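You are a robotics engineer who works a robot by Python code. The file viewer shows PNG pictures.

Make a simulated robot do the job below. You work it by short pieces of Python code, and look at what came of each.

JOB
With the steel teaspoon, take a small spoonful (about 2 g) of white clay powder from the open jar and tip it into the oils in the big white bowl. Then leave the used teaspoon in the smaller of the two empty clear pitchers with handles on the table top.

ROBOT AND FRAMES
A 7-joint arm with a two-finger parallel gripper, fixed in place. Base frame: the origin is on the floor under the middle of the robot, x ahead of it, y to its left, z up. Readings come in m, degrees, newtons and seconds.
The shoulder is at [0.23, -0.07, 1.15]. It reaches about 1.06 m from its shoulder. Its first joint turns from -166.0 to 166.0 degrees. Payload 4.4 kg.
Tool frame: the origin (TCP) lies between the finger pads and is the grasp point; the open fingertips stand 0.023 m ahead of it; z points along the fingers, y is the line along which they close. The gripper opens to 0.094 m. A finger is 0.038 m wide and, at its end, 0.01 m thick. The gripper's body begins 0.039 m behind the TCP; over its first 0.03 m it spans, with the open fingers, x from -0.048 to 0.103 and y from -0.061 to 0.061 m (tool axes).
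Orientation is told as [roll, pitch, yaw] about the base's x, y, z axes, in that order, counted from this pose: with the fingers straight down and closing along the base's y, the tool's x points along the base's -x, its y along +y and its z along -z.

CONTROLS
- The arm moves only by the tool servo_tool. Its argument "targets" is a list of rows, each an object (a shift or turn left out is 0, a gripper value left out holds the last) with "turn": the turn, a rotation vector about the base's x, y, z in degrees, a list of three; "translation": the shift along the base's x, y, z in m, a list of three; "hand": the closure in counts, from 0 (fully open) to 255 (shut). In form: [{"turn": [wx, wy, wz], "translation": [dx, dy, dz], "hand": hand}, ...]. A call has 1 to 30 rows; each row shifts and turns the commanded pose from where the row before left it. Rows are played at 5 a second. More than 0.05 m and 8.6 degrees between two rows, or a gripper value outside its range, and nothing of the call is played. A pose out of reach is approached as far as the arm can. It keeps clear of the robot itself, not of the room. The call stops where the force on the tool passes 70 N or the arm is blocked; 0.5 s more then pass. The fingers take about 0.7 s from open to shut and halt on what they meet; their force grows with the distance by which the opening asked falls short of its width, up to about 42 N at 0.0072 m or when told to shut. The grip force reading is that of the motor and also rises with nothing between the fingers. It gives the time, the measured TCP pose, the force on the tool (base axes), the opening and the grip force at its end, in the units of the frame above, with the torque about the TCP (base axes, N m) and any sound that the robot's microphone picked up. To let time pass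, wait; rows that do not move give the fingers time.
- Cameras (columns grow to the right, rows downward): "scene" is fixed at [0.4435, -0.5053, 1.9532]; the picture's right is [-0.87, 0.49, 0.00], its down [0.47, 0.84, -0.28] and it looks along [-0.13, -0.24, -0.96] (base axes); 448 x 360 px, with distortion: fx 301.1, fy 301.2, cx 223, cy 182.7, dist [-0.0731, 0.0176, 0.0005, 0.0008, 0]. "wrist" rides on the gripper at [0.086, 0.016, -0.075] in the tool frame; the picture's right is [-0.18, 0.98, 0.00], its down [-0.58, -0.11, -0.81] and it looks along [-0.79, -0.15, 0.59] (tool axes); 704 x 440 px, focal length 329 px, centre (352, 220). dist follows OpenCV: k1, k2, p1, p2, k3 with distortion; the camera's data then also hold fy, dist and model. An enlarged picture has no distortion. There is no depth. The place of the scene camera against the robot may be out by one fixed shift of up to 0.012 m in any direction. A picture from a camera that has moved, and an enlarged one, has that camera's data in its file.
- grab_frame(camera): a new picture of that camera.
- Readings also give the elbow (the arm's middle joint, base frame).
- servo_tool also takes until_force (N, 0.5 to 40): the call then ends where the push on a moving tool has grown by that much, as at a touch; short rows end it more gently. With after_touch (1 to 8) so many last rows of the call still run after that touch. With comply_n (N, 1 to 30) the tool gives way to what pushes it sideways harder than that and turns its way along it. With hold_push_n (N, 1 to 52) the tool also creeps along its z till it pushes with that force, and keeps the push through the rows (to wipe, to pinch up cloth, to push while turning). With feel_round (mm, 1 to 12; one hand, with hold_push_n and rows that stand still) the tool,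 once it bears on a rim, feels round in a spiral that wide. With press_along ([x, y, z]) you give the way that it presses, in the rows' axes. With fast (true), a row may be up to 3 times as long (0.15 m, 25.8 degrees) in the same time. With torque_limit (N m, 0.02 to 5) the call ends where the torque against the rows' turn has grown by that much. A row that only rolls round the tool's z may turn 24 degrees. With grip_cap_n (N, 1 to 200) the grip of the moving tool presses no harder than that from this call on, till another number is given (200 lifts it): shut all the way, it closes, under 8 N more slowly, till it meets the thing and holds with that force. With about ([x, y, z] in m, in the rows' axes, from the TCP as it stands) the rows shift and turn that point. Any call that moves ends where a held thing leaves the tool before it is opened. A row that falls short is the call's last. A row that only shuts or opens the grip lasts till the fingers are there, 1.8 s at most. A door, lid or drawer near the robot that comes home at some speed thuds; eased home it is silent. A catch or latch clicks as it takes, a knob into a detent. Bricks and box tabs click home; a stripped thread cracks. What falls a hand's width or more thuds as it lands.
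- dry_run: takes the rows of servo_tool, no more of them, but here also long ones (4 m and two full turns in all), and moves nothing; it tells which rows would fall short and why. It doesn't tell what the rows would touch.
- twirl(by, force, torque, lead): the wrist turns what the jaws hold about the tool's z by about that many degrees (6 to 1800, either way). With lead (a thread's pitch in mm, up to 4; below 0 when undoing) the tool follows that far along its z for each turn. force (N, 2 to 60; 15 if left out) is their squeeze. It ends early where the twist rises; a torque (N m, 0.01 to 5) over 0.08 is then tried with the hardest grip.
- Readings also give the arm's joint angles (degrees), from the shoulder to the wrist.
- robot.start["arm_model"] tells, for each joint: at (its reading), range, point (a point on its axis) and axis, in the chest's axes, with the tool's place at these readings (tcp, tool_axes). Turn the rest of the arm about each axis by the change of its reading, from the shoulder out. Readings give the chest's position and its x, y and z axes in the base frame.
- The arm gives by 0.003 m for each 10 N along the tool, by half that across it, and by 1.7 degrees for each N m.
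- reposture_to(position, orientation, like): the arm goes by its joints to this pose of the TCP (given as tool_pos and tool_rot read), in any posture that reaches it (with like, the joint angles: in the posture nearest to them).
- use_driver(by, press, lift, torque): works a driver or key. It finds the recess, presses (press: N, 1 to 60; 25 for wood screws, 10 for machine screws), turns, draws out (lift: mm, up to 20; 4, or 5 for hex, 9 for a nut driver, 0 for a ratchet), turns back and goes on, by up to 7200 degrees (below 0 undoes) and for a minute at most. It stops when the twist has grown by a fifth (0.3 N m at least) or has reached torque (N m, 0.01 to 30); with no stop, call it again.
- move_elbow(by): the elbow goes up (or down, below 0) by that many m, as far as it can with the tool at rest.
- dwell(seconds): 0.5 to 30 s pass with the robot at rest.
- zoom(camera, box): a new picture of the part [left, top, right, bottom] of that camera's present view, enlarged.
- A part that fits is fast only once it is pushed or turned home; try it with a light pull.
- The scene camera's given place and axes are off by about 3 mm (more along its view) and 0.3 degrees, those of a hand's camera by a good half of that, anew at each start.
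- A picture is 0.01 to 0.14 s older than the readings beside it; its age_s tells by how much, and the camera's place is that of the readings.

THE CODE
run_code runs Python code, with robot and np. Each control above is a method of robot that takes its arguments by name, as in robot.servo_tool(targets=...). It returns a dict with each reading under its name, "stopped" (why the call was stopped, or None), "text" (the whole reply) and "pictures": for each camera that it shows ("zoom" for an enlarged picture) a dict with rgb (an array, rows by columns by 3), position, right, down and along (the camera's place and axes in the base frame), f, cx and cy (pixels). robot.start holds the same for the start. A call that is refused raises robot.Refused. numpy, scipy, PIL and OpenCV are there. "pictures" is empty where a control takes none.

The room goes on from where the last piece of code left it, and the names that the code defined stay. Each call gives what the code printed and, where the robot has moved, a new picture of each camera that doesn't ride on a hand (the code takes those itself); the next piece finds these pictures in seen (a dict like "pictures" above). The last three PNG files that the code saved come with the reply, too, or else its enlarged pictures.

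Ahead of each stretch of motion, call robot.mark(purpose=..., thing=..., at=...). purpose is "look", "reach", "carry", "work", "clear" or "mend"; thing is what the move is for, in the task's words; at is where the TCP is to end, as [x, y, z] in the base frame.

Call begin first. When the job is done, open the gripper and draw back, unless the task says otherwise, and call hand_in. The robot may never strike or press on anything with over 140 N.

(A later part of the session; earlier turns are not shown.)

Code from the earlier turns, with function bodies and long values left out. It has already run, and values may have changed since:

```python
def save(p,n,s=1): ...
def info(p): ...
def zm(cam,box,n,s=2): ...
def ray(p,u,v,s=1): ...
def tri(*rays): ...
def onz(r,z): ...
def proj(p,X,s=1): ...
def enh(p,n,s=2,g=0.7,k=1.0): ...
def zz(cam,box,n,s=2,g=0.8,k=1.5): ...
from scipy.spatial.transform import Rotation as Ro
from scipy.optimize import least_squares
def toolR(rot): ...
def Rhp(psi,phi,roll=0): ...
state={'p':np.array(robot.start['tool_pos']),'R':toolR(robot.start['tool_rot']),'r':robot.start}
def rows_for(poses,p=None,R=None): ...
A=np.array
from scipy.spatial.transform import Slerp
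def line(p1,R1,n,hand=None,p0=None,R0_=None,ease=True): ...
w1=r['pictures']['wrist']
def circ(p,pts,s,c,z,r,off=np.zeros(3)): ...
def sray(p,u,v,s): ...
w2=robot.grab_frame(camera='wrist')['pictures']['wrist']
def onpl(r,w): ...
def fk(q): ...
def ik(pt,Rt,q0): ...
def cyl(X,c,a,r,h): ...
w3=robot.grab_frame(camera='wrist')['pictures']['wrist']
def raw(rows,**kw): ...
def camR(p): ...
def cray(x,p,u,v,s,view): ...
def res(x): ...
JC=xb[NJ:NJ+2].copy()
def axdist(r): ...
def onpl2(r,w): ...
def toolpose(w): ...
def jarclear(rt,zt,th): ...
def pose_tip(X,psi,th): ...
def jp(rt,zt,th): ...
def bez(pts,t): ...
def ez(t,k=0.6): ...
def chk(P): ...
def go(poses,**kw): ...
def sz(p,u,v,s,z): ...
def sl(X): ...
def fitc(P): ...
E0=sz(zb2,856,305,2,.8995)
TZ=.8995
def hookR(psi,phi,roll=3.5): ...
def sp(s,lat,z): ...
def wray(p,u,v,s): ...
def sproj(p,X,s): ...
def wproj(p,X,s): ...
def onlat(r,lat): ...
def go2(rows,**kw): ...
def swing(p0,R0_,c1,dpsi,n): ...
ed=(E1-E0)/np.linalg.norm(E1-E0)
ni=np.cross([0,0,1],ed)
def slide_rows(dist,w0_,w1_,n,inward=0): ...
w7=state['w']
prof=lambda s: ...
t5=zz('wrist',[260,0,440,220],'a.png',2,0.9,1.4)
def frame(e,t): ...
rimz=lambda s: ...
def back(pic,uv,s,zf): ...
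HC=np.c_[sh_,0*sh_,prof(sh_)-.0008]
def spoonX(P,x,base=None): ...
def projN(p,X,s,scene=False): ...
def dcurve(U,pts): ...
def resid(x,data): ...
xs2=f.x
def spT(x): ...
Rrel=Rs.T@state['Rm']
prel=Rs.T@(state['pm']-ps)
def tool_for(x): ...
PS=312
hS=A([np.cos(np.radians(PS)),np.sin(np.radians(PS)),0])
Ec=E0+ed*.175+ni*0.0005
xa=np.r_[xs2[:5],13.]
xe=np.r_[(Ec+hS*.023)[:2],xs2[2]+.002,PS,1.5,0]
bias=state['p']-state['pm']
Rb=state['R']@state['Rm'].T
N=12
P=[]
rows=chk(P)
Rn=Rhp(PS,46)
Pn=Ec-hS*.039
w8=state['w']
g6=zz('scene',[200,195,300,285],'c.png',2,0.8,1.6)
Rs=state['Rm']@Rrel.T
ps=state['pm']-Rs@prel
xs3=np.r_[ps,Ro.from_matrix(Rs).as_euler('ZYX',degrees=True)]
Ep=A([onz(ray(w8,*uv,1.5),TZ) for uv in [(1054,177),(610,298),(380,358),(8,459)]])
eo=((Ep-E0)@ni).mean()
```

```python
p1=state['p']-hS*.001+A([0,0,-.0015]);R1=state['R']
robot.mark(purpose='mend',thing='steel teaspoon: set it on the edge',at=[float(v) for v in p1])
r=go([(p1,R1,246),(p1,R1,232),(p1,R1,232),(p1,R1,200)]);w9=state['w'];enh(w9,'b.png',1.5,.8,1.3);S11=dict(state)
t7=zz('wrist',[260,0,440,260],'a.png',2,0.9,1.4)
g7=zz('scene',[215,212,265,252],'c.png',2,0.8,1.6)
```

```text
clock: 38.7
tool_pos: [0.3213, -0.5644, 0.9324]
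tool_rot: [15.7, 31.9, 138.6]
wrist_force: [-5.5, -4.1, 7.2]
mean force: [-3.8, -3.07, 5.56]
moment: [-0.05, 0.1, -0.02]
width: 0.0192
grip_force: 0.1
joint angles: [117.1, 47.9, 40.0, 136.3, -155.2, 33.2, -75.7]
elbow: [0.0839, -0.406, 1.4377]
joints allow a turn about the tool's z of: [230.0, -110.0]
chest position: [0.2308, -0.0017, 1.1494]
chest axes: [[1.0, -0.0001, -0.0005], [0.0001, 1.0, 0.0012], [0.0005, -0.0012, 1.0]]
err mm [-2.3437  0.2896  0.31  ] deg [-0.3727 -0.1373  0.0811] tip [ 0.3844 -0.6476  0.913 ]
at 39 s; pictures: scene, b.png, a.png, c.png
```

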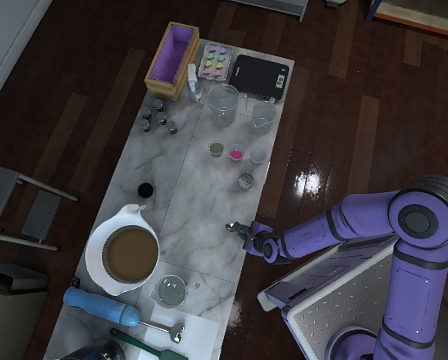

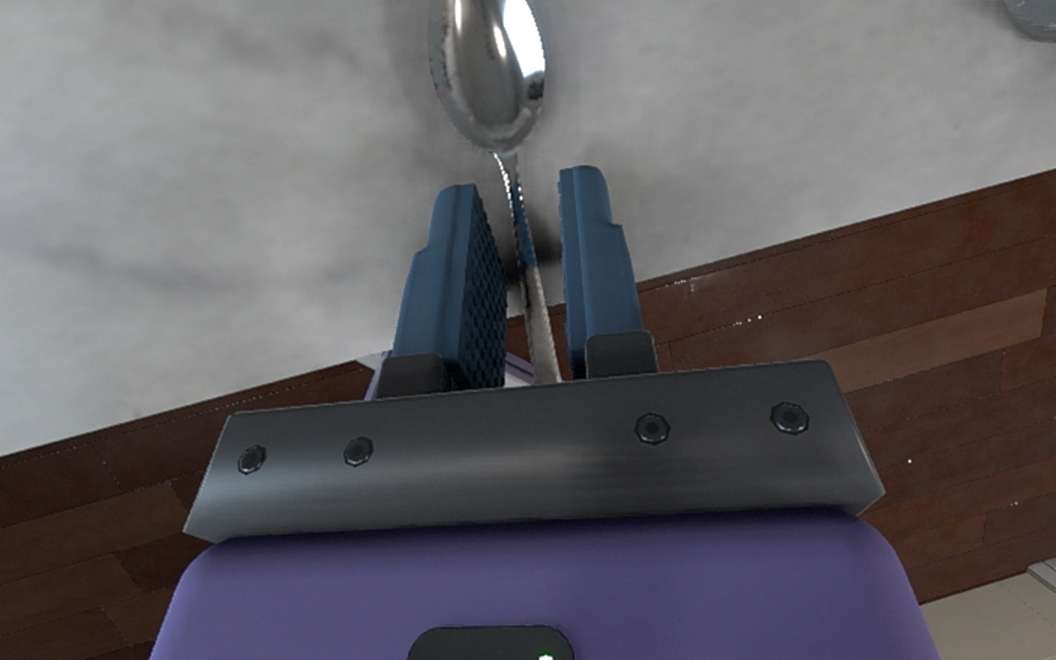

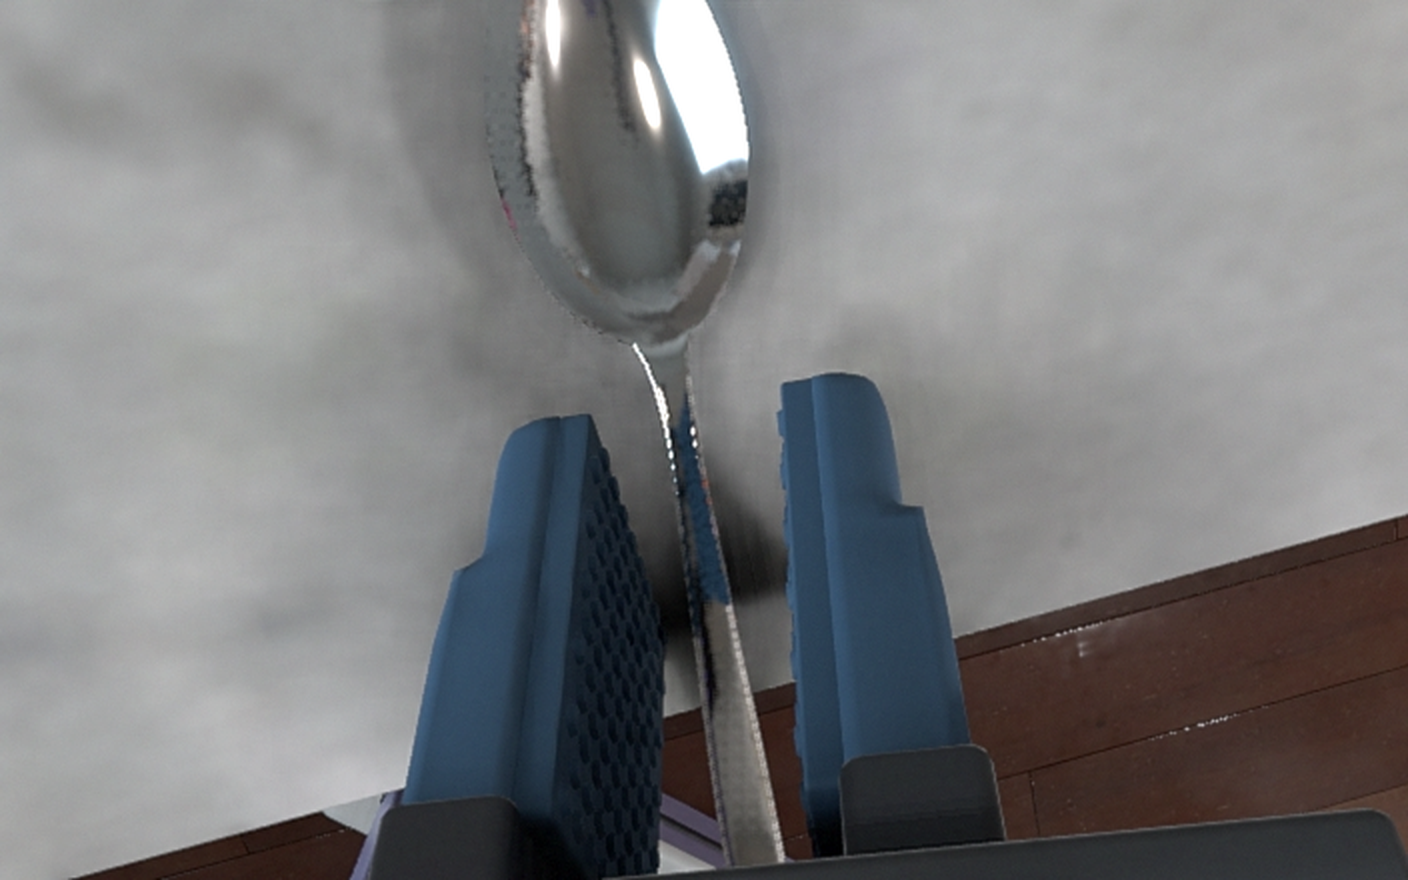

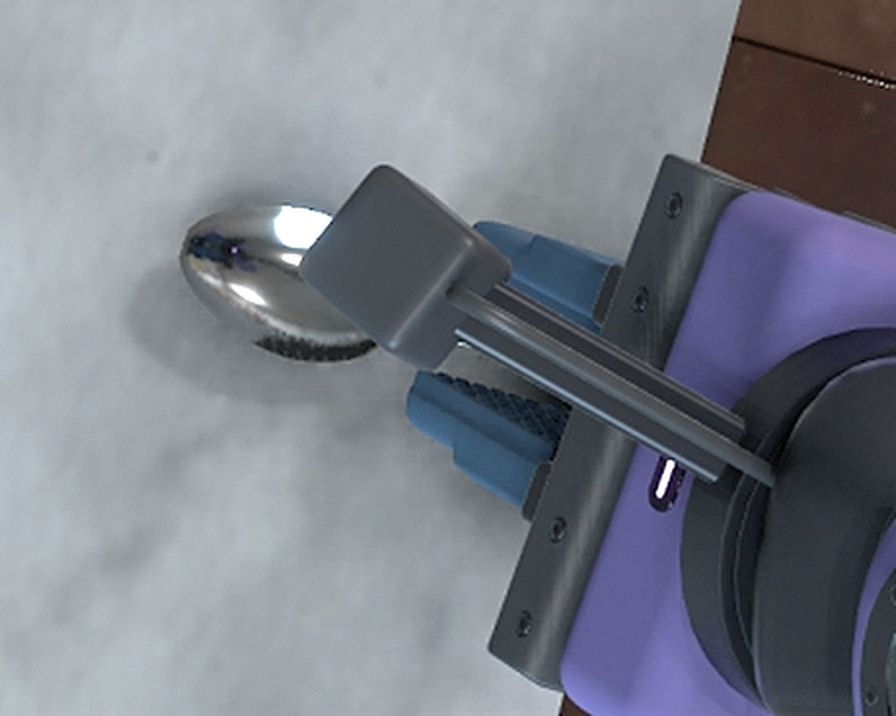

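```python
data=[(t7,2,'rim',[(488,5),(486,90),(493,170),(515,240),(555,300),(600,332),(715,5),(740,80),(749,160),(742,240),(718,305)],False),(t7,2,'neck',[(634,344),(689,333)],False),(t7,2,'h',[(678,420),(698,520),(712,600),(734,730),(756,860)],False),
(g7,2,'rim',[(180,258),(190,228),(230,208),(280,204),(320,209),(195,293),(240,332),(290,358),(330,362),(370,350)],True)]
x0=xs3.copy();x0[2]-=.005;x0[4]=-5
def edge_res(x):
    H=spoonX(HC-A([0,0,.0013]),x);dn=(H-E0)@ni-eo;z=np.interp(0,dn,H[:,2])
    b=spoonX(A([[.111,0,0.]]),x)[0,2]
    return [(z-TZ)*1e3,(b-TZ)*1e3]
f=least_squares(lambda x:np.r_[resid(x,data[:3]),resid(x,data[3:])*.15,edge_res(x)],x0,x_scale=[.001]*3+[1]*3);print(f.x,np.round(f.fun,2));xs4=f.x
for s_ in (0,.01,.025,.04,.047,.138):
    X=spoonX(A([[s_,0,prof(s_)-.0012]]),xs4)[0];print(s_,X,(X-E0)@ni-eo)
psi4=xs4[3]%360
Rn=Rhp(psi4,46);Hs=spoonX(A([[.010,0,prof(.01)-.0012]]),xs4)[0];Pn=Hs-Rn@A([-.001,0,.005])
print(Pn)
for c_ in [(.019,.025,.023),(.019,-.025,.023),(-.019,0,.023)]:
    X=Pn+Rn@A(c_);print(X[2]-TZ,(X-E0)@ni-eo)
for s_ in (0,.01,.025,.035,.04): print(s_,Rn.T@(spoonX(A([[s_,0,prof(s_)-.0012]]),xs4)[0]-Pn))
```

```text
[  0.3239  -0.5753   0.9038 -47.3856  -5.0711  -0.6766] [ 0.44  0.35 -0.14 -0.5  -0.54 -0.14 -0.18 -0.12  0.15  0.08 -0.32 -0.08
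  0.37  0.14  0.25  0.01  0.21  0.16  0.04 -0.16 -0.55 -0.35  0.09  0.2
  0.23 -0.56 -0.48 -0.46 -0.31 -0.02  0.03 -0.05]
0 [ 0.277  -0.5244  0.8924] -0.04572941434831864
0.01 [ 0.2838 -0.5318  0.8921] -0.03567336970583086
0.025 [ 0.2939 -0.5428  0.8939] -0.020784077519705374
0.04 [ 0.3038 -0.5535  0.8985] -0.0061420980446190675
0.047 [ 0.3085 -0.5586  0.9007] 0.0006919240644301739
0.138 [ 0.3696 -0.6249  0.9134] 0.0908560805319711
[ 0.2819 -0.5298  0.8964]
-0.006405523044290984 -0.009761137182813323
-0.006405523044290984 -0.00784386279692725
-0.032802541121732864 -0.036117308704578695
0 [-0.008  -0.     -0.0022]
0.01 [-0.001  0.     0.005]
0.025 [ 0.011  -0.      0.0141]
0.035 [ 0.0201 -0.      0.0186]
0.04 [ 0.0247 -0.      0.0209]
at 39 s; pictures: none, as the robot has not moved
```

```python
pa,Ra=state['pm'],state['Rm'];sl_=Slerp([0,1],Ro.from_matrix([Ra,Rn]));h4=A([np.cos(np.radians(psi4)),np.sin(np.radians(psi4)),0]);n4=np.cross([0,0,1],h4)
# steer the point of the tool that is on the handle now
ca=spoonX(A([[.056,0,prof(.056)]]),xs4)[0];kT=Ra.T@(ca-pa);kT[1]=0;ka=pa+Ra@kT;kb=Pn+Rn@kT
bias0=state['p']-state['pm'];Rb=state['R']@state['Rm'].T;print(bias0,bias)
N=8;P=[]
for i in range(1,N+1):
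    t=ez(i/N,.4);R=sl_(min(1,t*1.3)).as_matrix();k=bez([ka,ka+A([0,0,.022])-h4*.015,kb+A([0,0,.03])-h4*.004,kb],t);p=k-R@kT
    E=A([p+R@A([x_,y,.023]) for x_ in np.linspace(-.019,.019,9) for y in(-.026,.026)])
    clr=np.maximum(E[:,2]-TZ,-((E-E0)@ni-eo)).min()
    Hh=(spoonX(HC,xs4)-p)@R;m=(abs(Hh[:,0])<.02)&(Hh[:,2]<.024)
    print(i,p,'table',round(clr,4),'handle y',Hh[m,1].min() if m.any() else None,Hh[m,1].max() if m.any() else None)
    P.append((p+A([.0005,0,.001]),R,175))
rows=chk(P);print(robot.dry_run(targets=rows)['text'])
```

```text
[ 0.0023 -0.0003 -0.0003] [0.0025 0.0005 0.0014]
1 [ 0.3156 -0.5625  0.9386] table 0.0048 handle y None None
2 [ 0.3096 -0.557   0.9416] table 0.0084 handle y None None
3 [ 0.3023 -0.55    0.9405] table 0.0091 handle y None None
4 [ 0.2947 -0.5426  0.935 ] table 0.0115 handle y None None
5 [ 0.2879 -0.5361  0.9259] table 0.0116 handle y None None
6 [ 0.2831 -0.5317  0.9151] table 0.009 handle y -0.0003752180236555803 -0.00036379396793636984
7 [ 0.2817 -0.5297  0.9047] table 0.008 handle y -0.00010729098607841528 -7.643832711486401e-05
8 [ 0.2819 -0.5298  0.8964] table 0.0078 handle y -3.402777868254698e-05 -1.9808979703753504e-06
8 rows; max step 0.013078398975282334 3.401463324555829
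every row is in reach
at 39 s; pictures: scene
```

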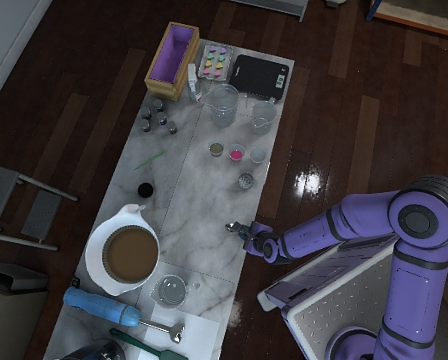

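```python
P[0]=(P[0][0],P[0][1],200);P[1]=(P[1][0],P[1][1],200)
robot.mark(purpose='mend',thing='steel teaspoon: grip the end of its handle deeply',at=[float(v) for v in Pn])
r=go(P[:5]);w10=state['w'];enh(w10,'b.png',1.5,.8,1.3);S12=dict(state)
t8=zz('wrist',[260,0,440,260],'a.png',2,0.9,1.4)
g8=zz('scene',[215,212,265,252],'c.png',2,0.8,1.6)
```

```text
clock: 40.3
tool_pos: [0.2892, -0.5323, 0.9258]
tool_rot: [2.5, 42.5, 133.6]
wrist_force: [0.7, 0.6, 0.5]
moment: [-0.02, 0.01, -0.02]
width: 0.0291
grip_force: 0.1
joint angles: [140.9, 62.4, 54.6, 140.2, -164.4, 30.6, -84.4]
elbow: [-0.077, -0.3645, 1.3421]
joints allow a turn about the tool's z of: [90.0, -80.0]
chest position: [0.2309, -0.0015, 1.1494]
chest axes: [[1.0, 0.0001, -0.0005], [0.0, 1.0, 0.0011], [0.0005, -0.0011, 1.0]]
err mm [ 1.6544  2.629  -0.03  ] deg [-0.1901 -0.3349 -0.2393] tip [ 0.3617 -0.6116  0.924 ]
at 40 s; pictures: scene, b.png, a.png, c.png
```

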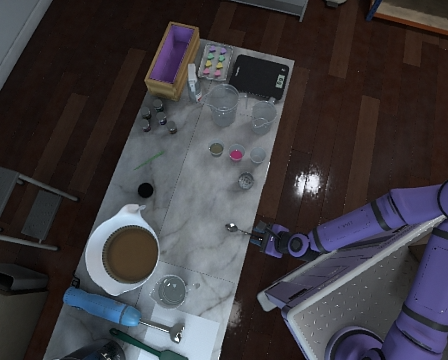

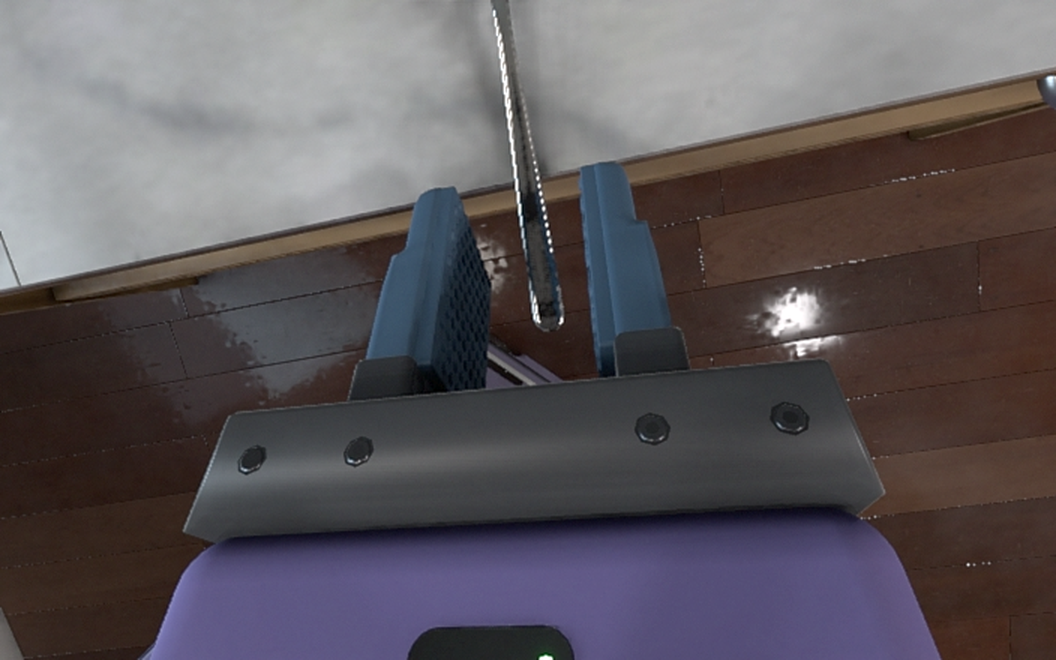

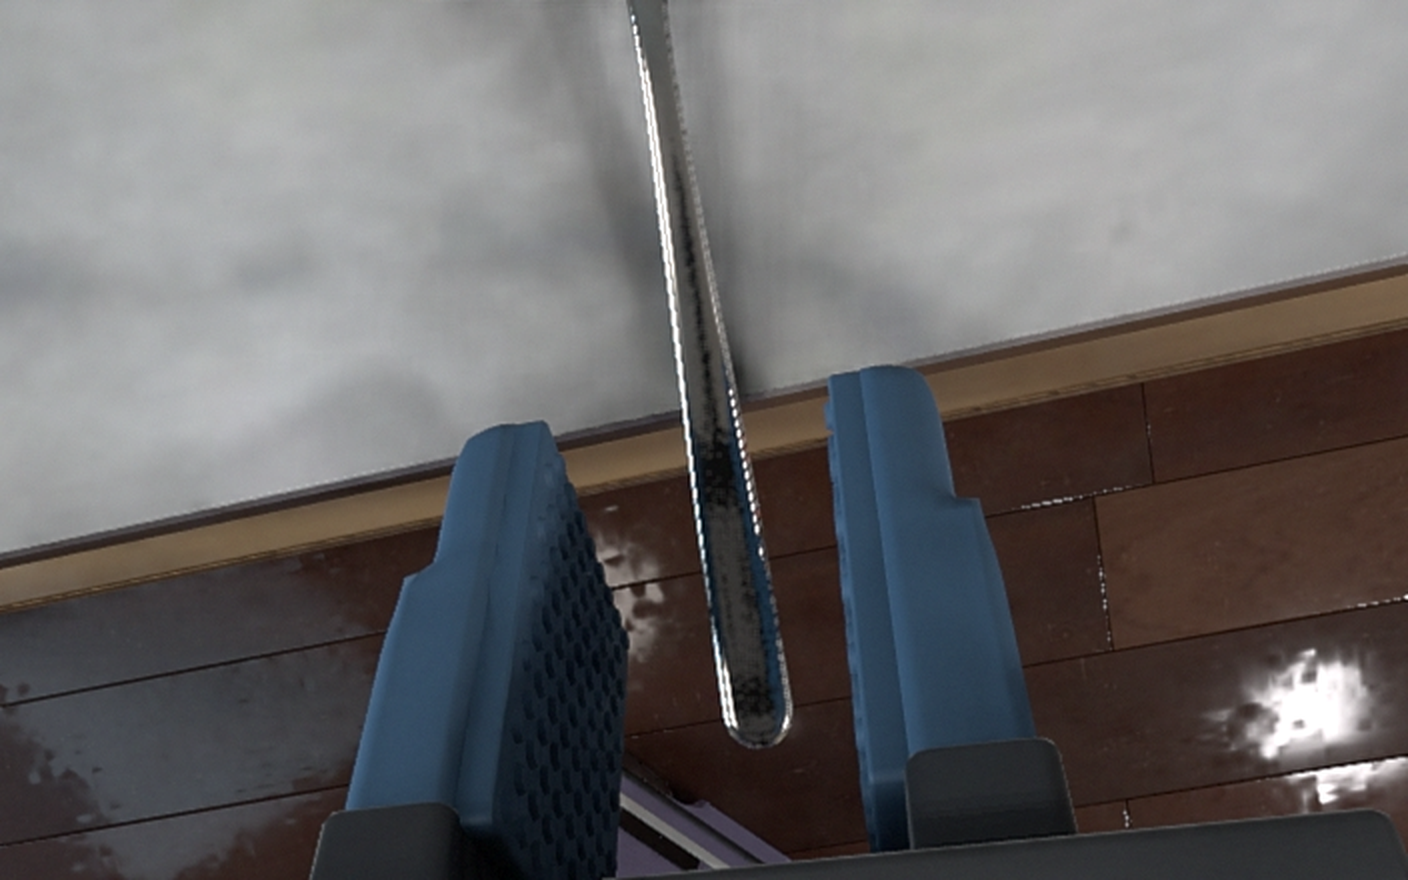

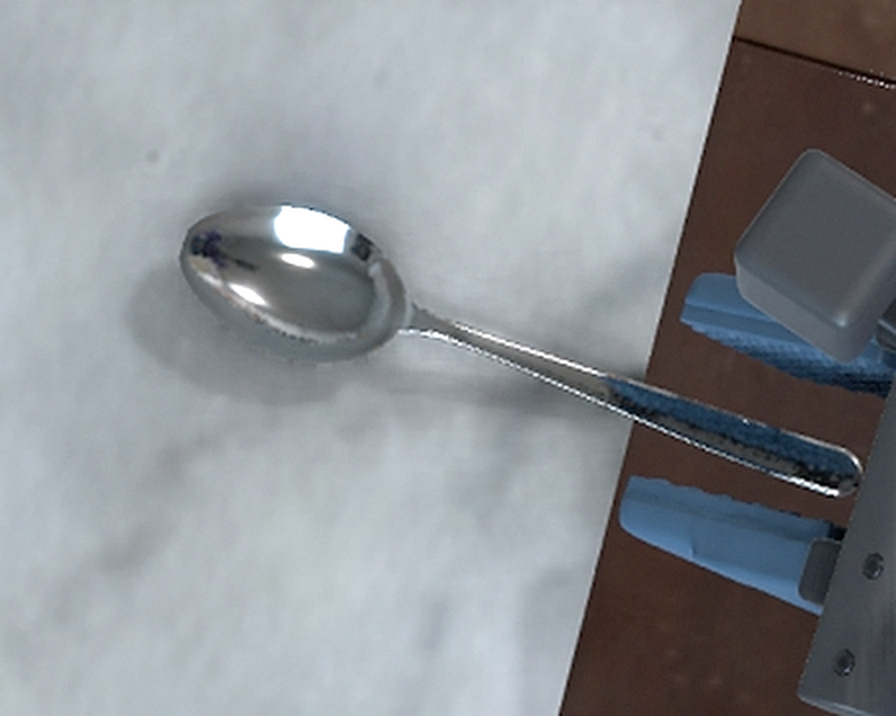

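```python
data2=data[:3]+[(t8,2,'h',[(648,5),(668,170),(698,330),(724,490),(745,620),(757,700)],False),(t8,2,'end',[(760,749)],False)]
f=least_squares(lambda x:np.r_[resid(x,data2),A(edge_res(x))*2],xs4,x_scale=[.001]*3+[1]*3);print(f.x,np.round(f.fun,2));xs5=f.x
print('end seen',onz(ray(t8,760,749,2),.8934),'model',spoonX(HC[:1],xs5),'scene',sz(g8,862,477,2,.8934),sz(g8,181,250,2,.9134))
print([(onz(ray(t8,*uv,2),TZ)-E0)@ni for uv in[(2,553),(640,422),(780,393),(1405,255)]])
psi4=xs5[3]%360;Rn=Rhp(psi4,46.5)
Hs=onz(ray(t8,760,749,2),.8934)+A([np.cos(np.radians(psi4)),np.sin(np.radians(psi4)),0])*.010;Hs[2]=.8921
Pn=Hs-Rn@A([-.001,0,.005]);print(Pn,[((Pn+Rn@A([.019,y,.023]))-E0)@ni for y in(-.025,.025)])
bias=state['p']-state['pm'];Rb=state['R']@state['Rm'].T
pa=state['pm']
P=[(bez([pa,A([Pn[0],Pn[1],pa[2]-.008]),Pn],t)+bias,R,h) for t,(_,R,_),h in zip((.3,.6,.85,1),line(Pn,Rb@Rn,4),(175,175,190,205))]
rows=chk(P);print(robot.dry_run(targets=rows)['text'])
r=go(P);w11=state['w'];enh(w11,'b.png',1.5,.8,1.3);S13=dict(state);print(state['Rm'].T@(Hs-state['pm']))
t9=zz('wrist',[260,0,440,260],'a.png',2,0.9,1.4)
g9=zz('scene',[215,212,265,252],'c.png',2,0.8,1.6)
```

```text
[  0.3245  -0.5748   0.904  -48.551   -4.9307  -1.4911] [ 0.17  0.2  -0.19 -0.48 -0.44 -0.    0.05 -0.    0.18  0.01 -0.47 -0.52
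  0.35 -0.26  0.38  0.73  1.14  1.25  1.37  1.43 -1.35 -1.7  -0.97 -0.75
 -0.48 -0.26  0.66 -0.12  0.5   0.06]
end seen [ 0.279  -0.5225  0.8934] model [[ 0.2785 -0.5229  0.8932]] scene [ 0.2794 -0.5232  0.8934] [ 0.3747 -0.624   0.9134]
[np.float64(-0.0019899191004369857), np.float64(-0.002254662398578347), np.float64(-0.0022785180042077953), np.float64(-0.001464231590857902)]
[ 0.2838 -0.5279  0.8964] [np.float64(-0.008123173066140039), np.float64(-0.011056220427028788)]
4 rows; max step 0.009301968056050556 0.6399460814121473
every row is in reach
clock: 41.4
tool_pos: [0.2837, -0.5288, 0.8943]
tool_rot: [0.4, 43.4, 132.1]
wrist_force: [0.1, 0.0, -0.2]
moment: [0.0, 0.02, 0.02]
width: 0.0182
grip_force: 0.0
joint angles: [144.0, 70.1, 54.7, 139.2, -164.3, 32.1, -90.9]
elbow: [-0.112, -0.3572, 1.2855]
joints allow a turn about the tool's z of: [60.0, -80.0]
chest position: [0.2308, -0.0016, 1.1494]
chest axes: [[1.0, 0.0, -0.0004], [0.0, 1.0, 0.0011], [0.0004, -0.0011, 1.0]]
err mm [-0.5118  0.4024 -1.1227] deg [-0.3815  0.0021  0.0181] tip [ 0.3532 -0.6085  0.8941]
[-0.0004 -0.0031  0.004 ]
at 41 s; pictures: scene, b.png, a.png, c.png
```

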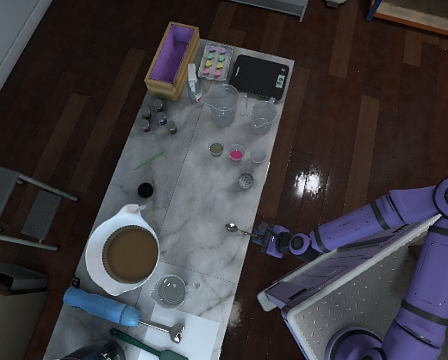

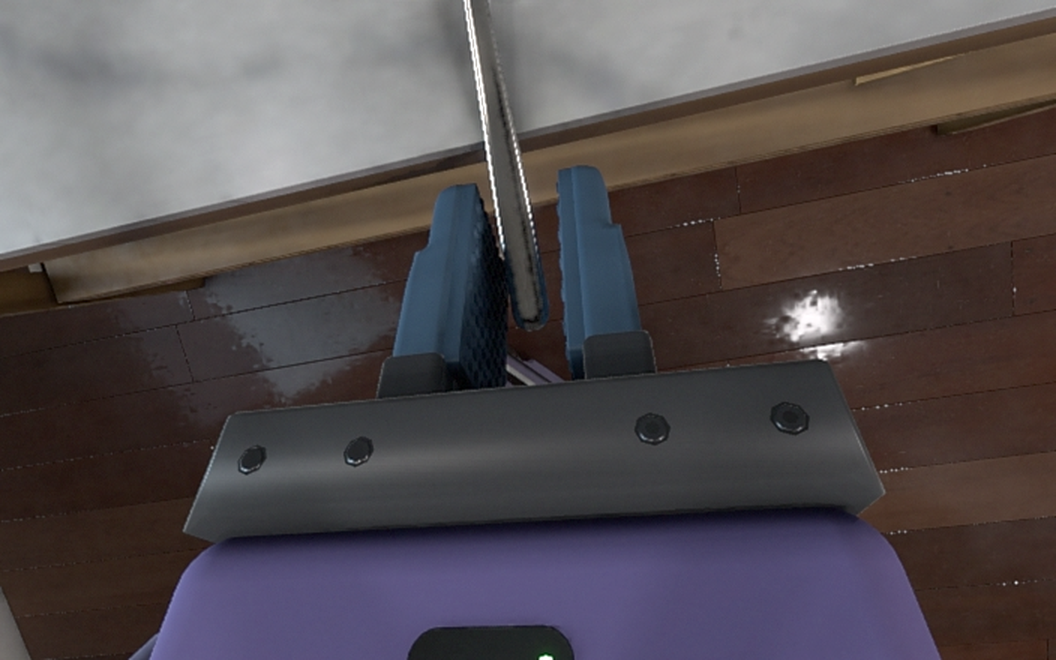

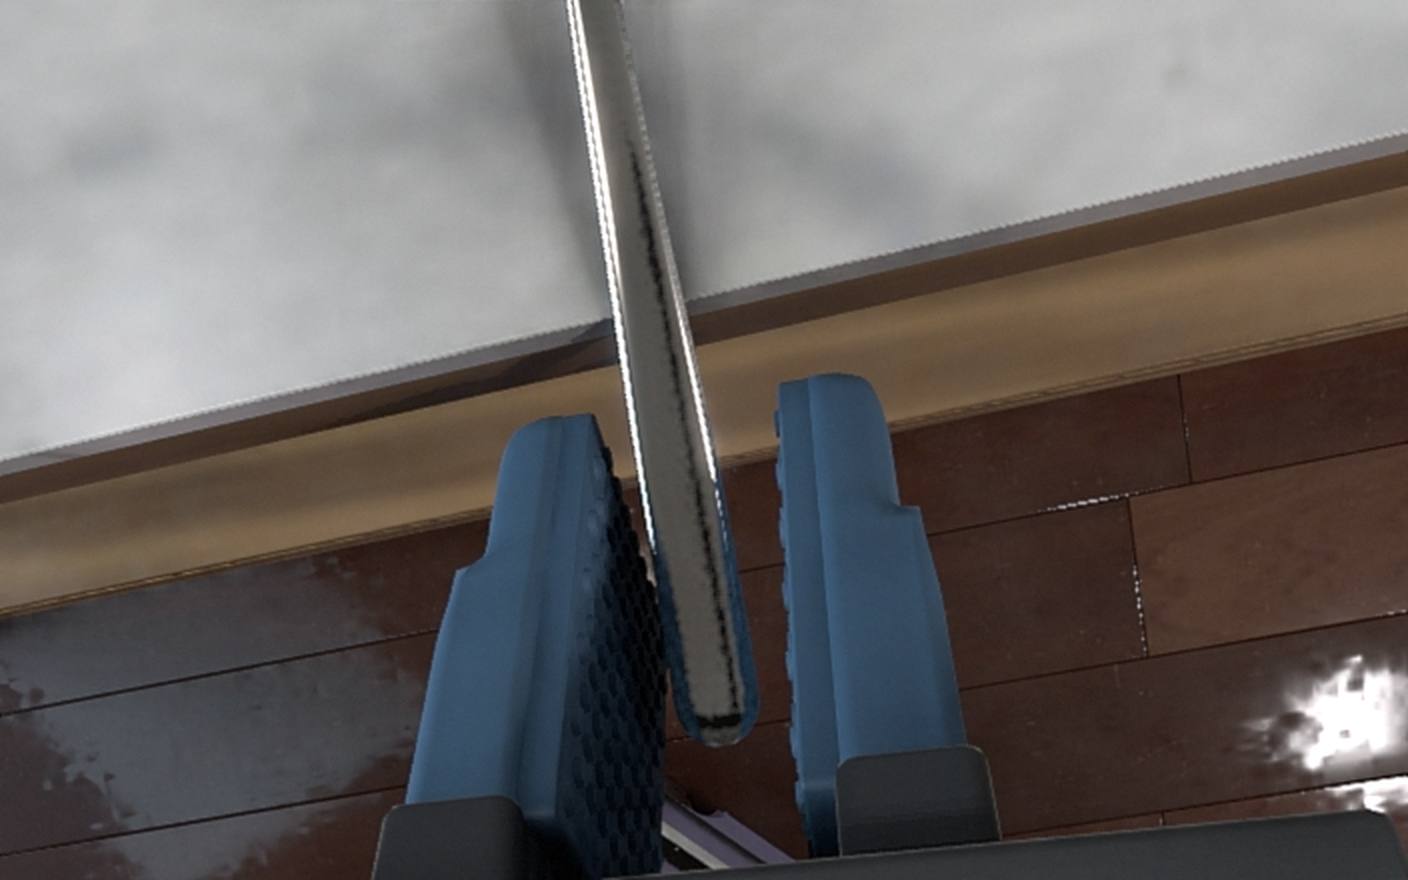

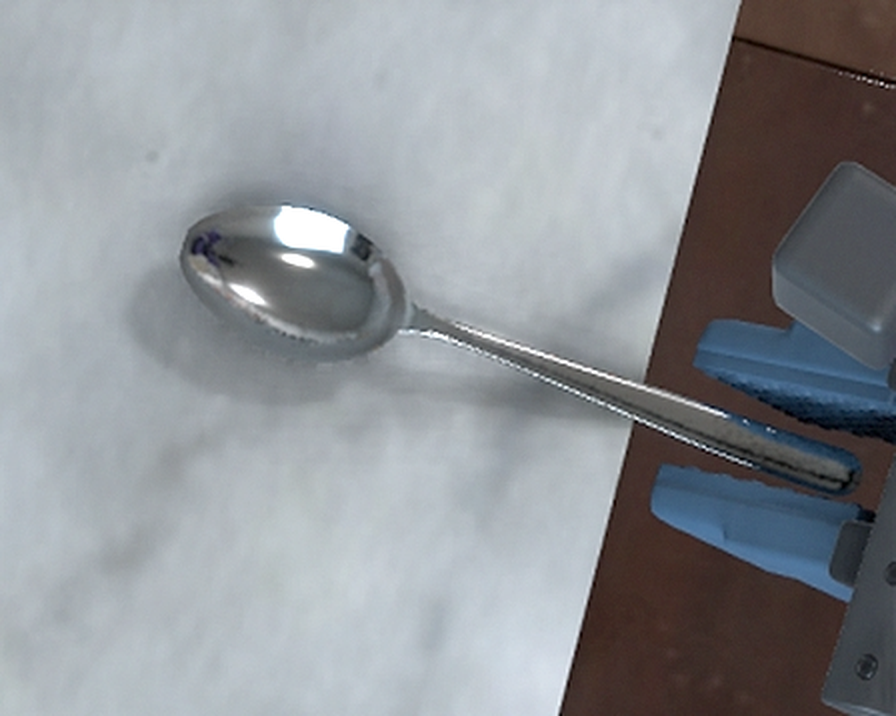

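```python
for uv,z in [((716,746),.8934),((712,680),.8928),((685,500),.8945),((648,300),.9015),((597,5),.906)]:
    X=onz(ray(t9,*uv,2),z);print(X,state['Rm'].T@(X-state['pm']))
p1=state['p']-state['Rm'][:,1]*.002+A([0,0,.0005]);R1=state['R']
r=go([(p1,R1,205),(p1,R1,255),(p1,R1,255)],grip_cap_n=25);S14=dict(state)
t10=zz('wrist',[260,0,440,260],'a.png',2,0.9,1.4)
g10=zz('scene',[215,212,265,252],'c.png',2,0.8,1.6)
```

```text
[ 0.2771 -0.523   0.8934] [-0.0074 -0.0014 -0.0044]
[ 0.2814 -0.5285  0.8928] [-0.0028 -0.001   0.0008]
[ 0.2939 -0.5424  0.8945] [ 0.012  -0.001   0.0125]
[ 0.3059 -0.5559  0.9015] [ 0.0299 -0.0009  0.0198]
[ 0.3215 -0.5731  0.906 ] [ 0.0499 -0.0011  0.0325]
clock: 42.5
tool_pos: [0.2855, -0.5275, 0.8949]
tool_rot: [0.5, 43.2, 131.9]
wrist_force: [0.9, -0.2, 0.2]
mean force: [0.19, 0.05, -0.09]
moment: [0.01, 0.03, -0.02]
width: 0.0085
grip_force: 27.5
joint angles: [144.2, 70.6, 55.3, 139.4, -162.9, 32.7, -92.3]
elbow: [-0.1113, -0.3599, 1.2814]
joints allow a turn about the tool's z of: [60.0, -80.0]
chest position: [0.2308, -0.0015, 1.1494]
chest axes: [[1.0, 0.0, -0.0005], [0.0, 1.0, 0.0011], [0.0005, -0.0011, 1.0]]
err mm [-0.1946  0.9662 -1.6492] deg [-0.1818  0.103  -0.0123] tip [ 0.355  -0.6066  0.8936]
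at 43 s; pictures: scene, a.png, c.png
```

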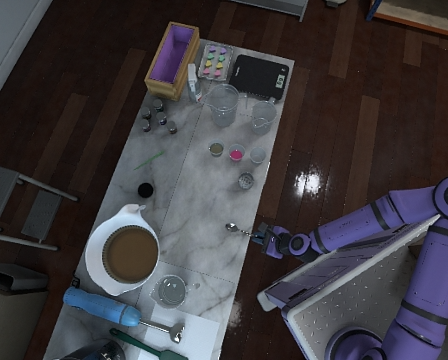

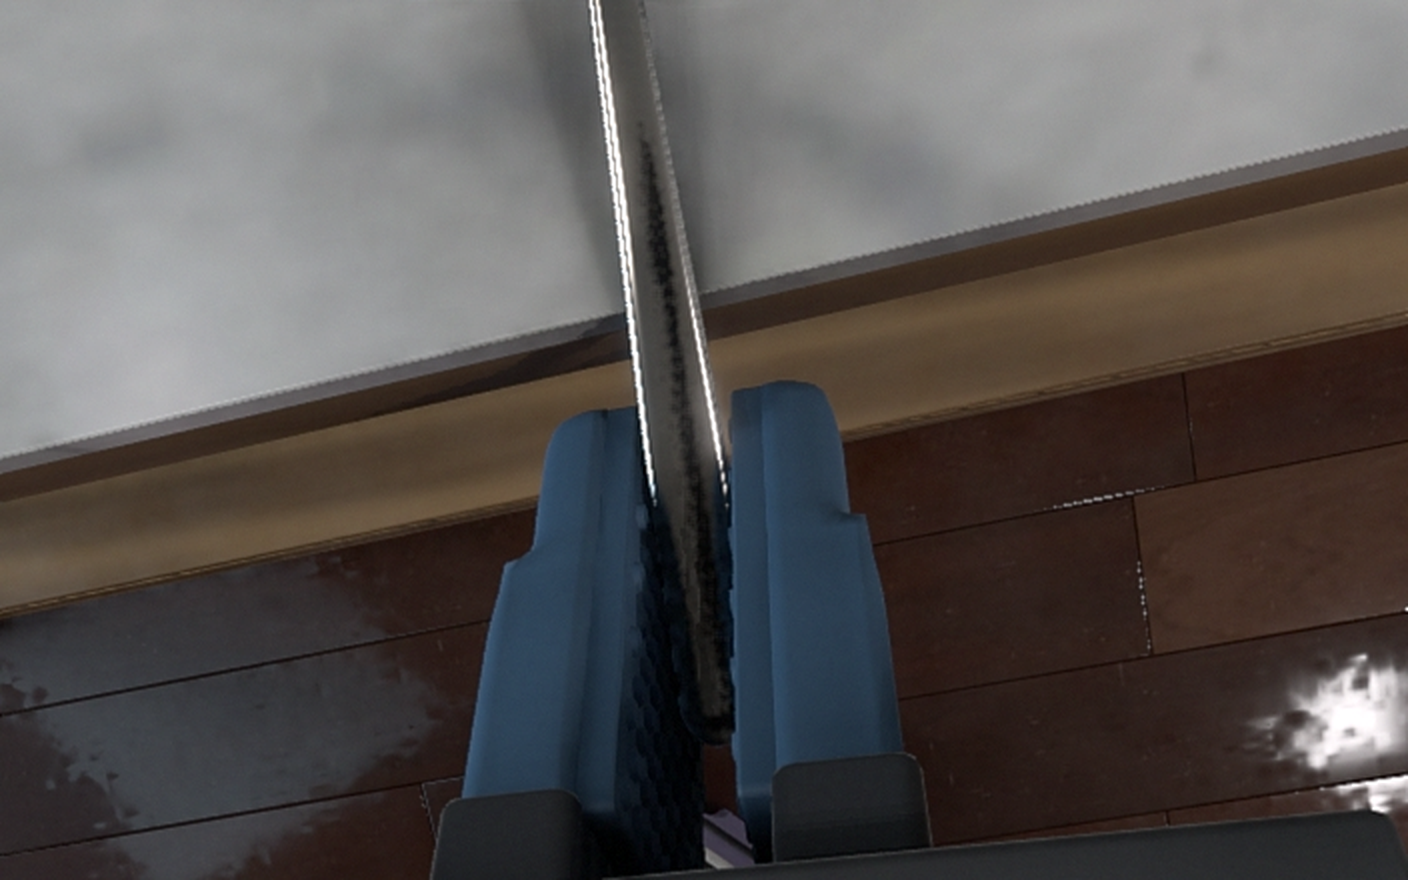

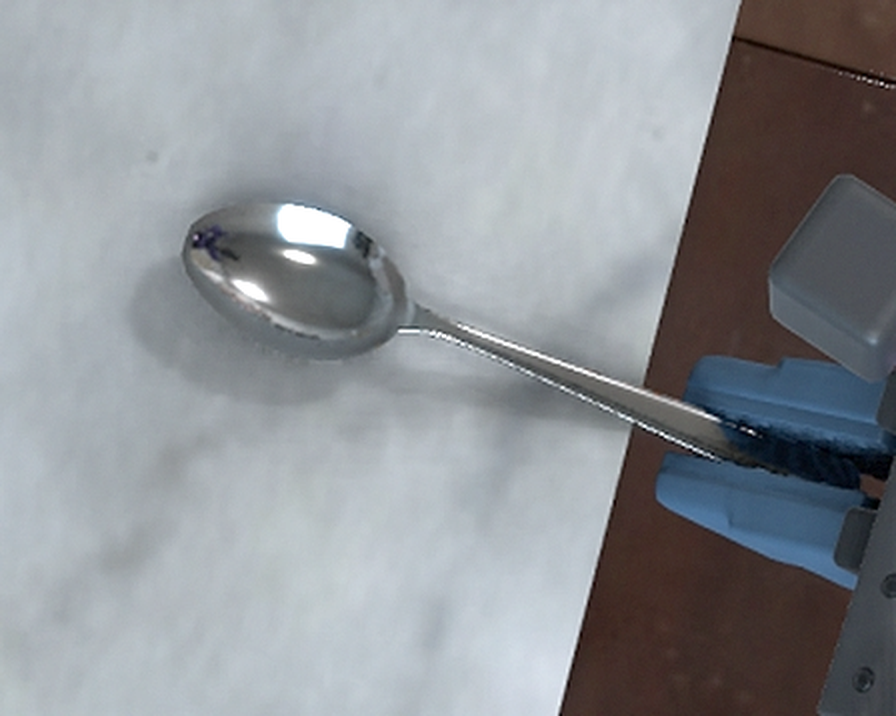

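```python
robot.mark(purpose='carry',thing='steel teaspoon to the open jar of white clay',at=[0.21,-0.68,1.08])
p1=state['p'];R1=state['R']
r=go([(p1+A([0,0,z]),R1,255) for z in(.003,.010,.02)]);S15=dict(state)
t11=zz('wrist',[260,0,440,260],'a.png',2,0.9,1.4)
g11=zz('scene',[215,212,265,252],'c.png',2,0.8,1.6)
```

```text
clock: 43.6
tool_pos: [0.2857, -0.5295, 0.9166]
tool_rot: [0.3, 43.7, 131.8]
wrist_force: [-0.6, -0.1, -0.7]
moment: [0.0, 0.01, 0.01]
width: 0.0085
grip_force: 28.1
joint angles: [146.6, 70.8, 59.5, 140.1, -156.5, 32.7, -98.0]
elbow: [-0.1236, -0.3479, 1.2865]
joints allow a turn about the tool's z of: [60.0, -80.0]
chest position: [0.2308, -0.0015, 1.1494]
chest axes: [[1.0, 0.0, -0.0004], [0.0, 1.0, 0.001], [0.0004, -0.001, 1.0]]
err mm [ 1.5931 -1.1196  0.0278] deg [-0.3244 -0.2869 -0.0569] tip [ 0.3567 -0.6088  0.916 ]
at 44 s; pictures: scene, a.png, c.png
```

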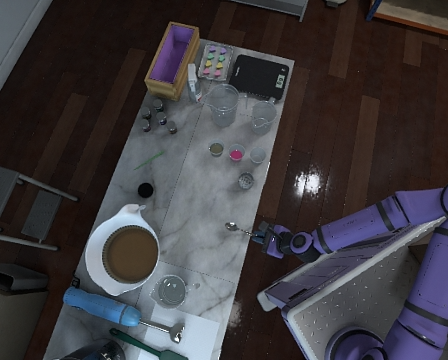

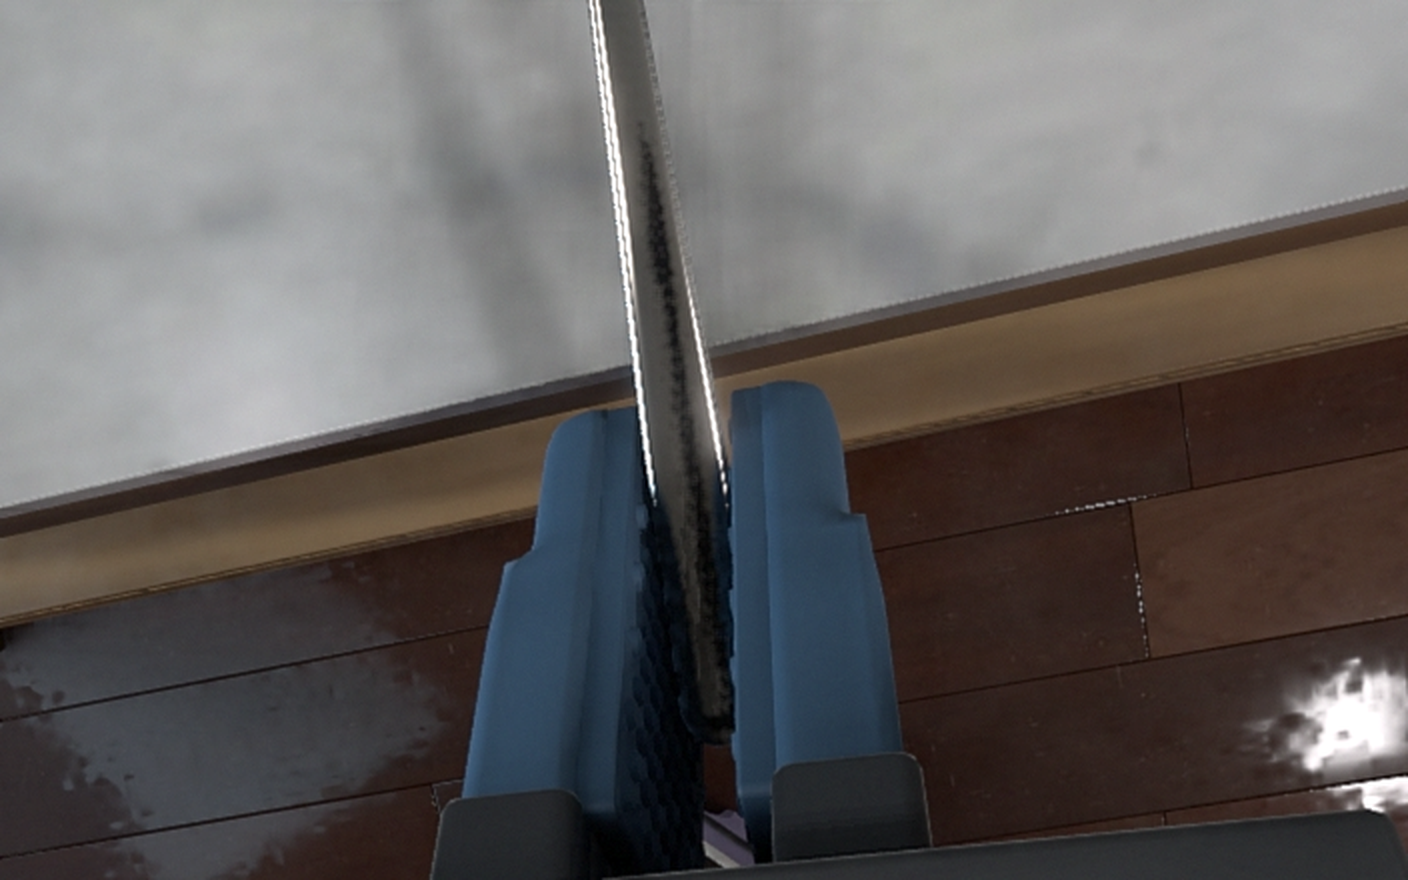

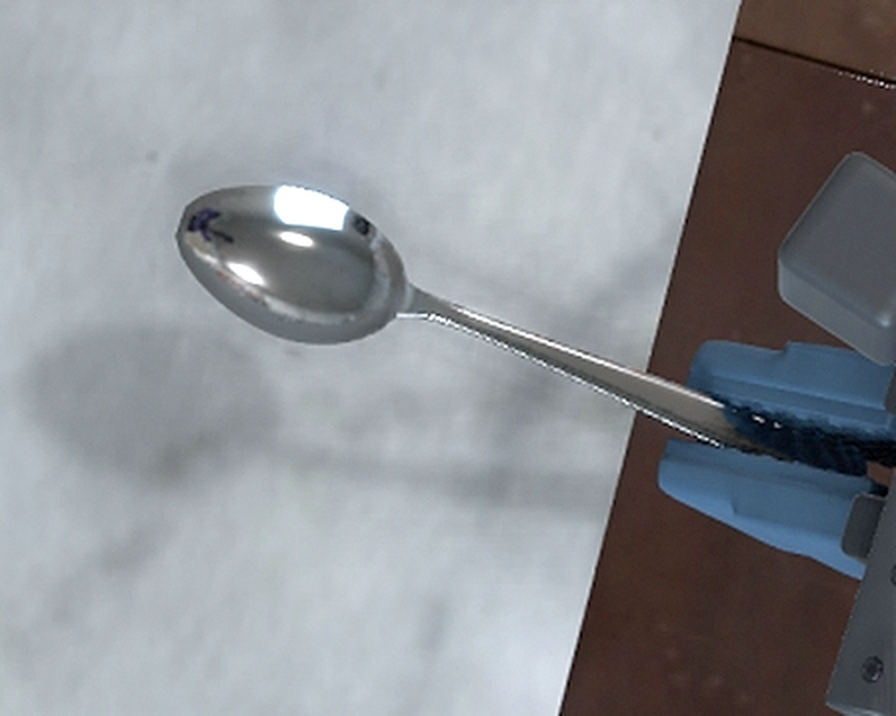

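```python
T14,R14=S14['pm'],S14['Rm']
endW=A([0.2786,-0.5228,.8934]);tipW=sz(g10,183,248,2,.9134);print(tipW,np.linalg.norm(tipW-endW))
tipT=R14.T@(tipW-T14);endT=R14.T@(endW-T14);print(tipT,endT,'check lifted',sproj(g11,S15['pm']+S15['Rm']@tipT,2),(178,228))
ALPHA=51.7
PSI=310;hJ=A([np.cos(np.radians(PSI)),np.sin(np.radians(PSI))])
def pose_tip(X,psi,th):
    R=Rhp(psi,ALPHA+th);return A(X)-R@tipT,R
Pl=np.r_[JC-hJ*.066,1.055];Rl=Rhp(PSI,48)
pa=state['p'];N=9;P=[]
for i,(_,R,_) in enumerate(line(Pl,Rl,N)):
    P.append((bez([pa,pa+A([0,-.01,.075]),Pl+A([.02,.03,-.02]),Pl],ez((i+1)/N,.5)),R,255))
rows=chk(P)
rest=[jp(-.002,.972,68),jp(0,.905,66),jp(.0225,.905,50),jp(.02,.96,10),jp(.02,.99,-4),pose_tip([.68,-.71,1.07],250,-4),pose_tip([.68,-.70,1.01],245,95)]
print(robot.dry_run(targets=rows+rows_for(rest,Pl,Rl))['text'])
r=go(P);S16=dict(state);w12=state['w'];enh(w12,'a.png',1.5,.8,1.3)
g12=zz('scene',[205,150,285,214],'c.png',2,0.8,1.6)
```

```text
[ 0.3742 -0.6241  0.9134] 0.14074432915470061
[ 0.1086 -0.0039  0.0771] [-0.0066 -0.     -0.0036] check lifted [170.6184 226.0164] (178, 228)
9 rows; max step 0.03627266012275503 0.282602713510341
every row is in reach
clock: 46.0
tool_pos: [0.1907, -0.6739, 1.0528]
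tool_rot: [0.1, 42.2, 130.2]
wrist_force: [-0.4, 1.1, -0.2]
moment: [0.04, 0.04, 0.0]
width: 0.0085
grip_force: 27.5
joint angles: [140.3, 42.5, 48.4, 118.3, -139.9, -6.6, -96.8]
elbow: [-0.0062, -0.3083, 1.4747]
joints allow a turn about the tool's z of: [300.0, -90.0]
chest position: [0.2309, -0.0016, 1.1494]
chest axes: [[1.0, 0.0, -0.0005], [0.0, 1.0, 0.0011], [0.0005, -0.0011, 1.0]]
err mm [-1.7765  1.0348 -1.4104] deg [-0.1616  0.0217  0.1085] tip [ 0.2779 -0.772   1.0692]
at 46 s; pictures: scene, a.png, c.png
```

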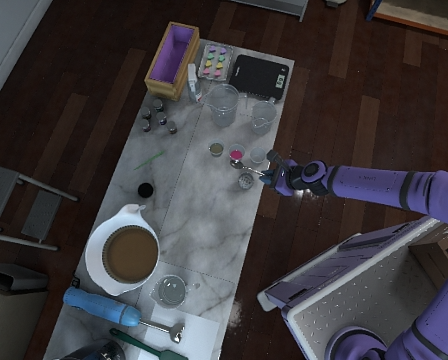

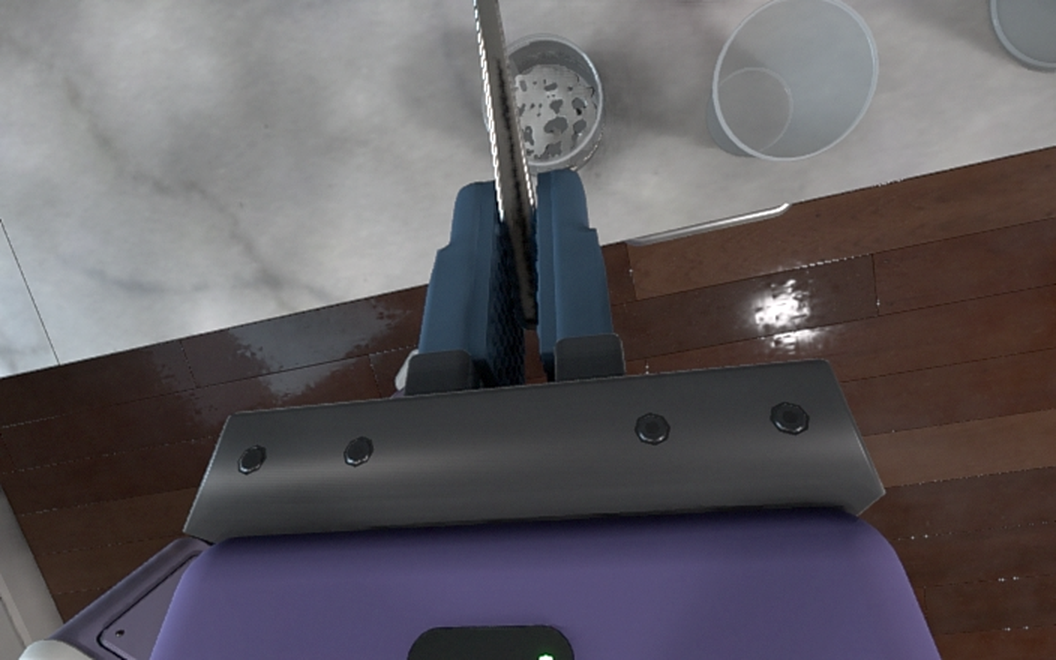

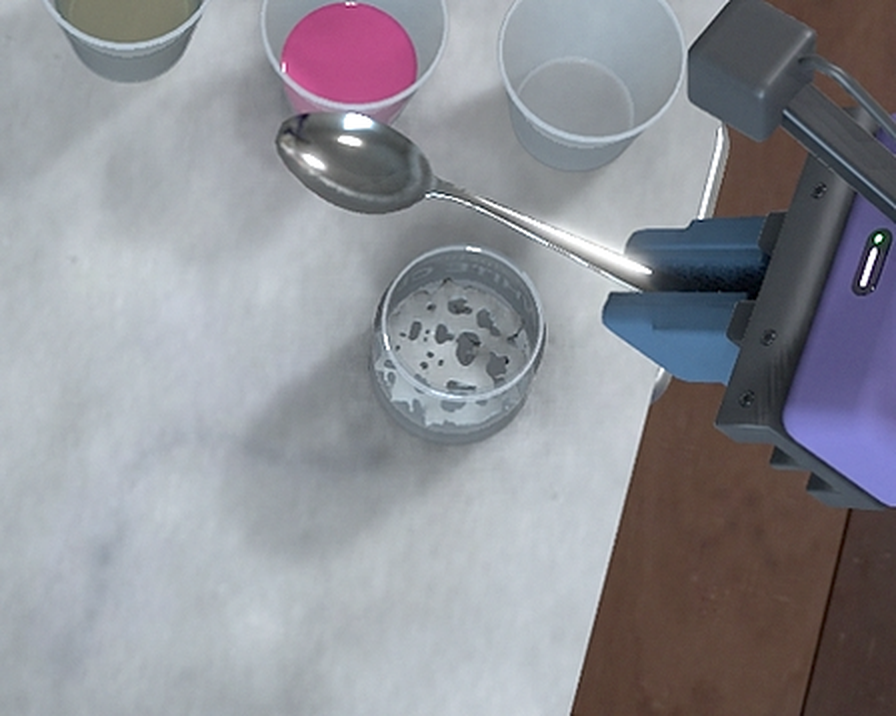

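```python
j6=zz('wrist',[300,10,425,125],'a.png',2,0.9,1.6)
j7=zz('wrist',[430,0,704,170],'b.png',1.5,0.9,1.6)
g13=zz('scene',[226,153,276,193],'c.png',2.5,0.8,1.6)
```

```text
at 46 s; pictures: a.png, b.png, c.png
```

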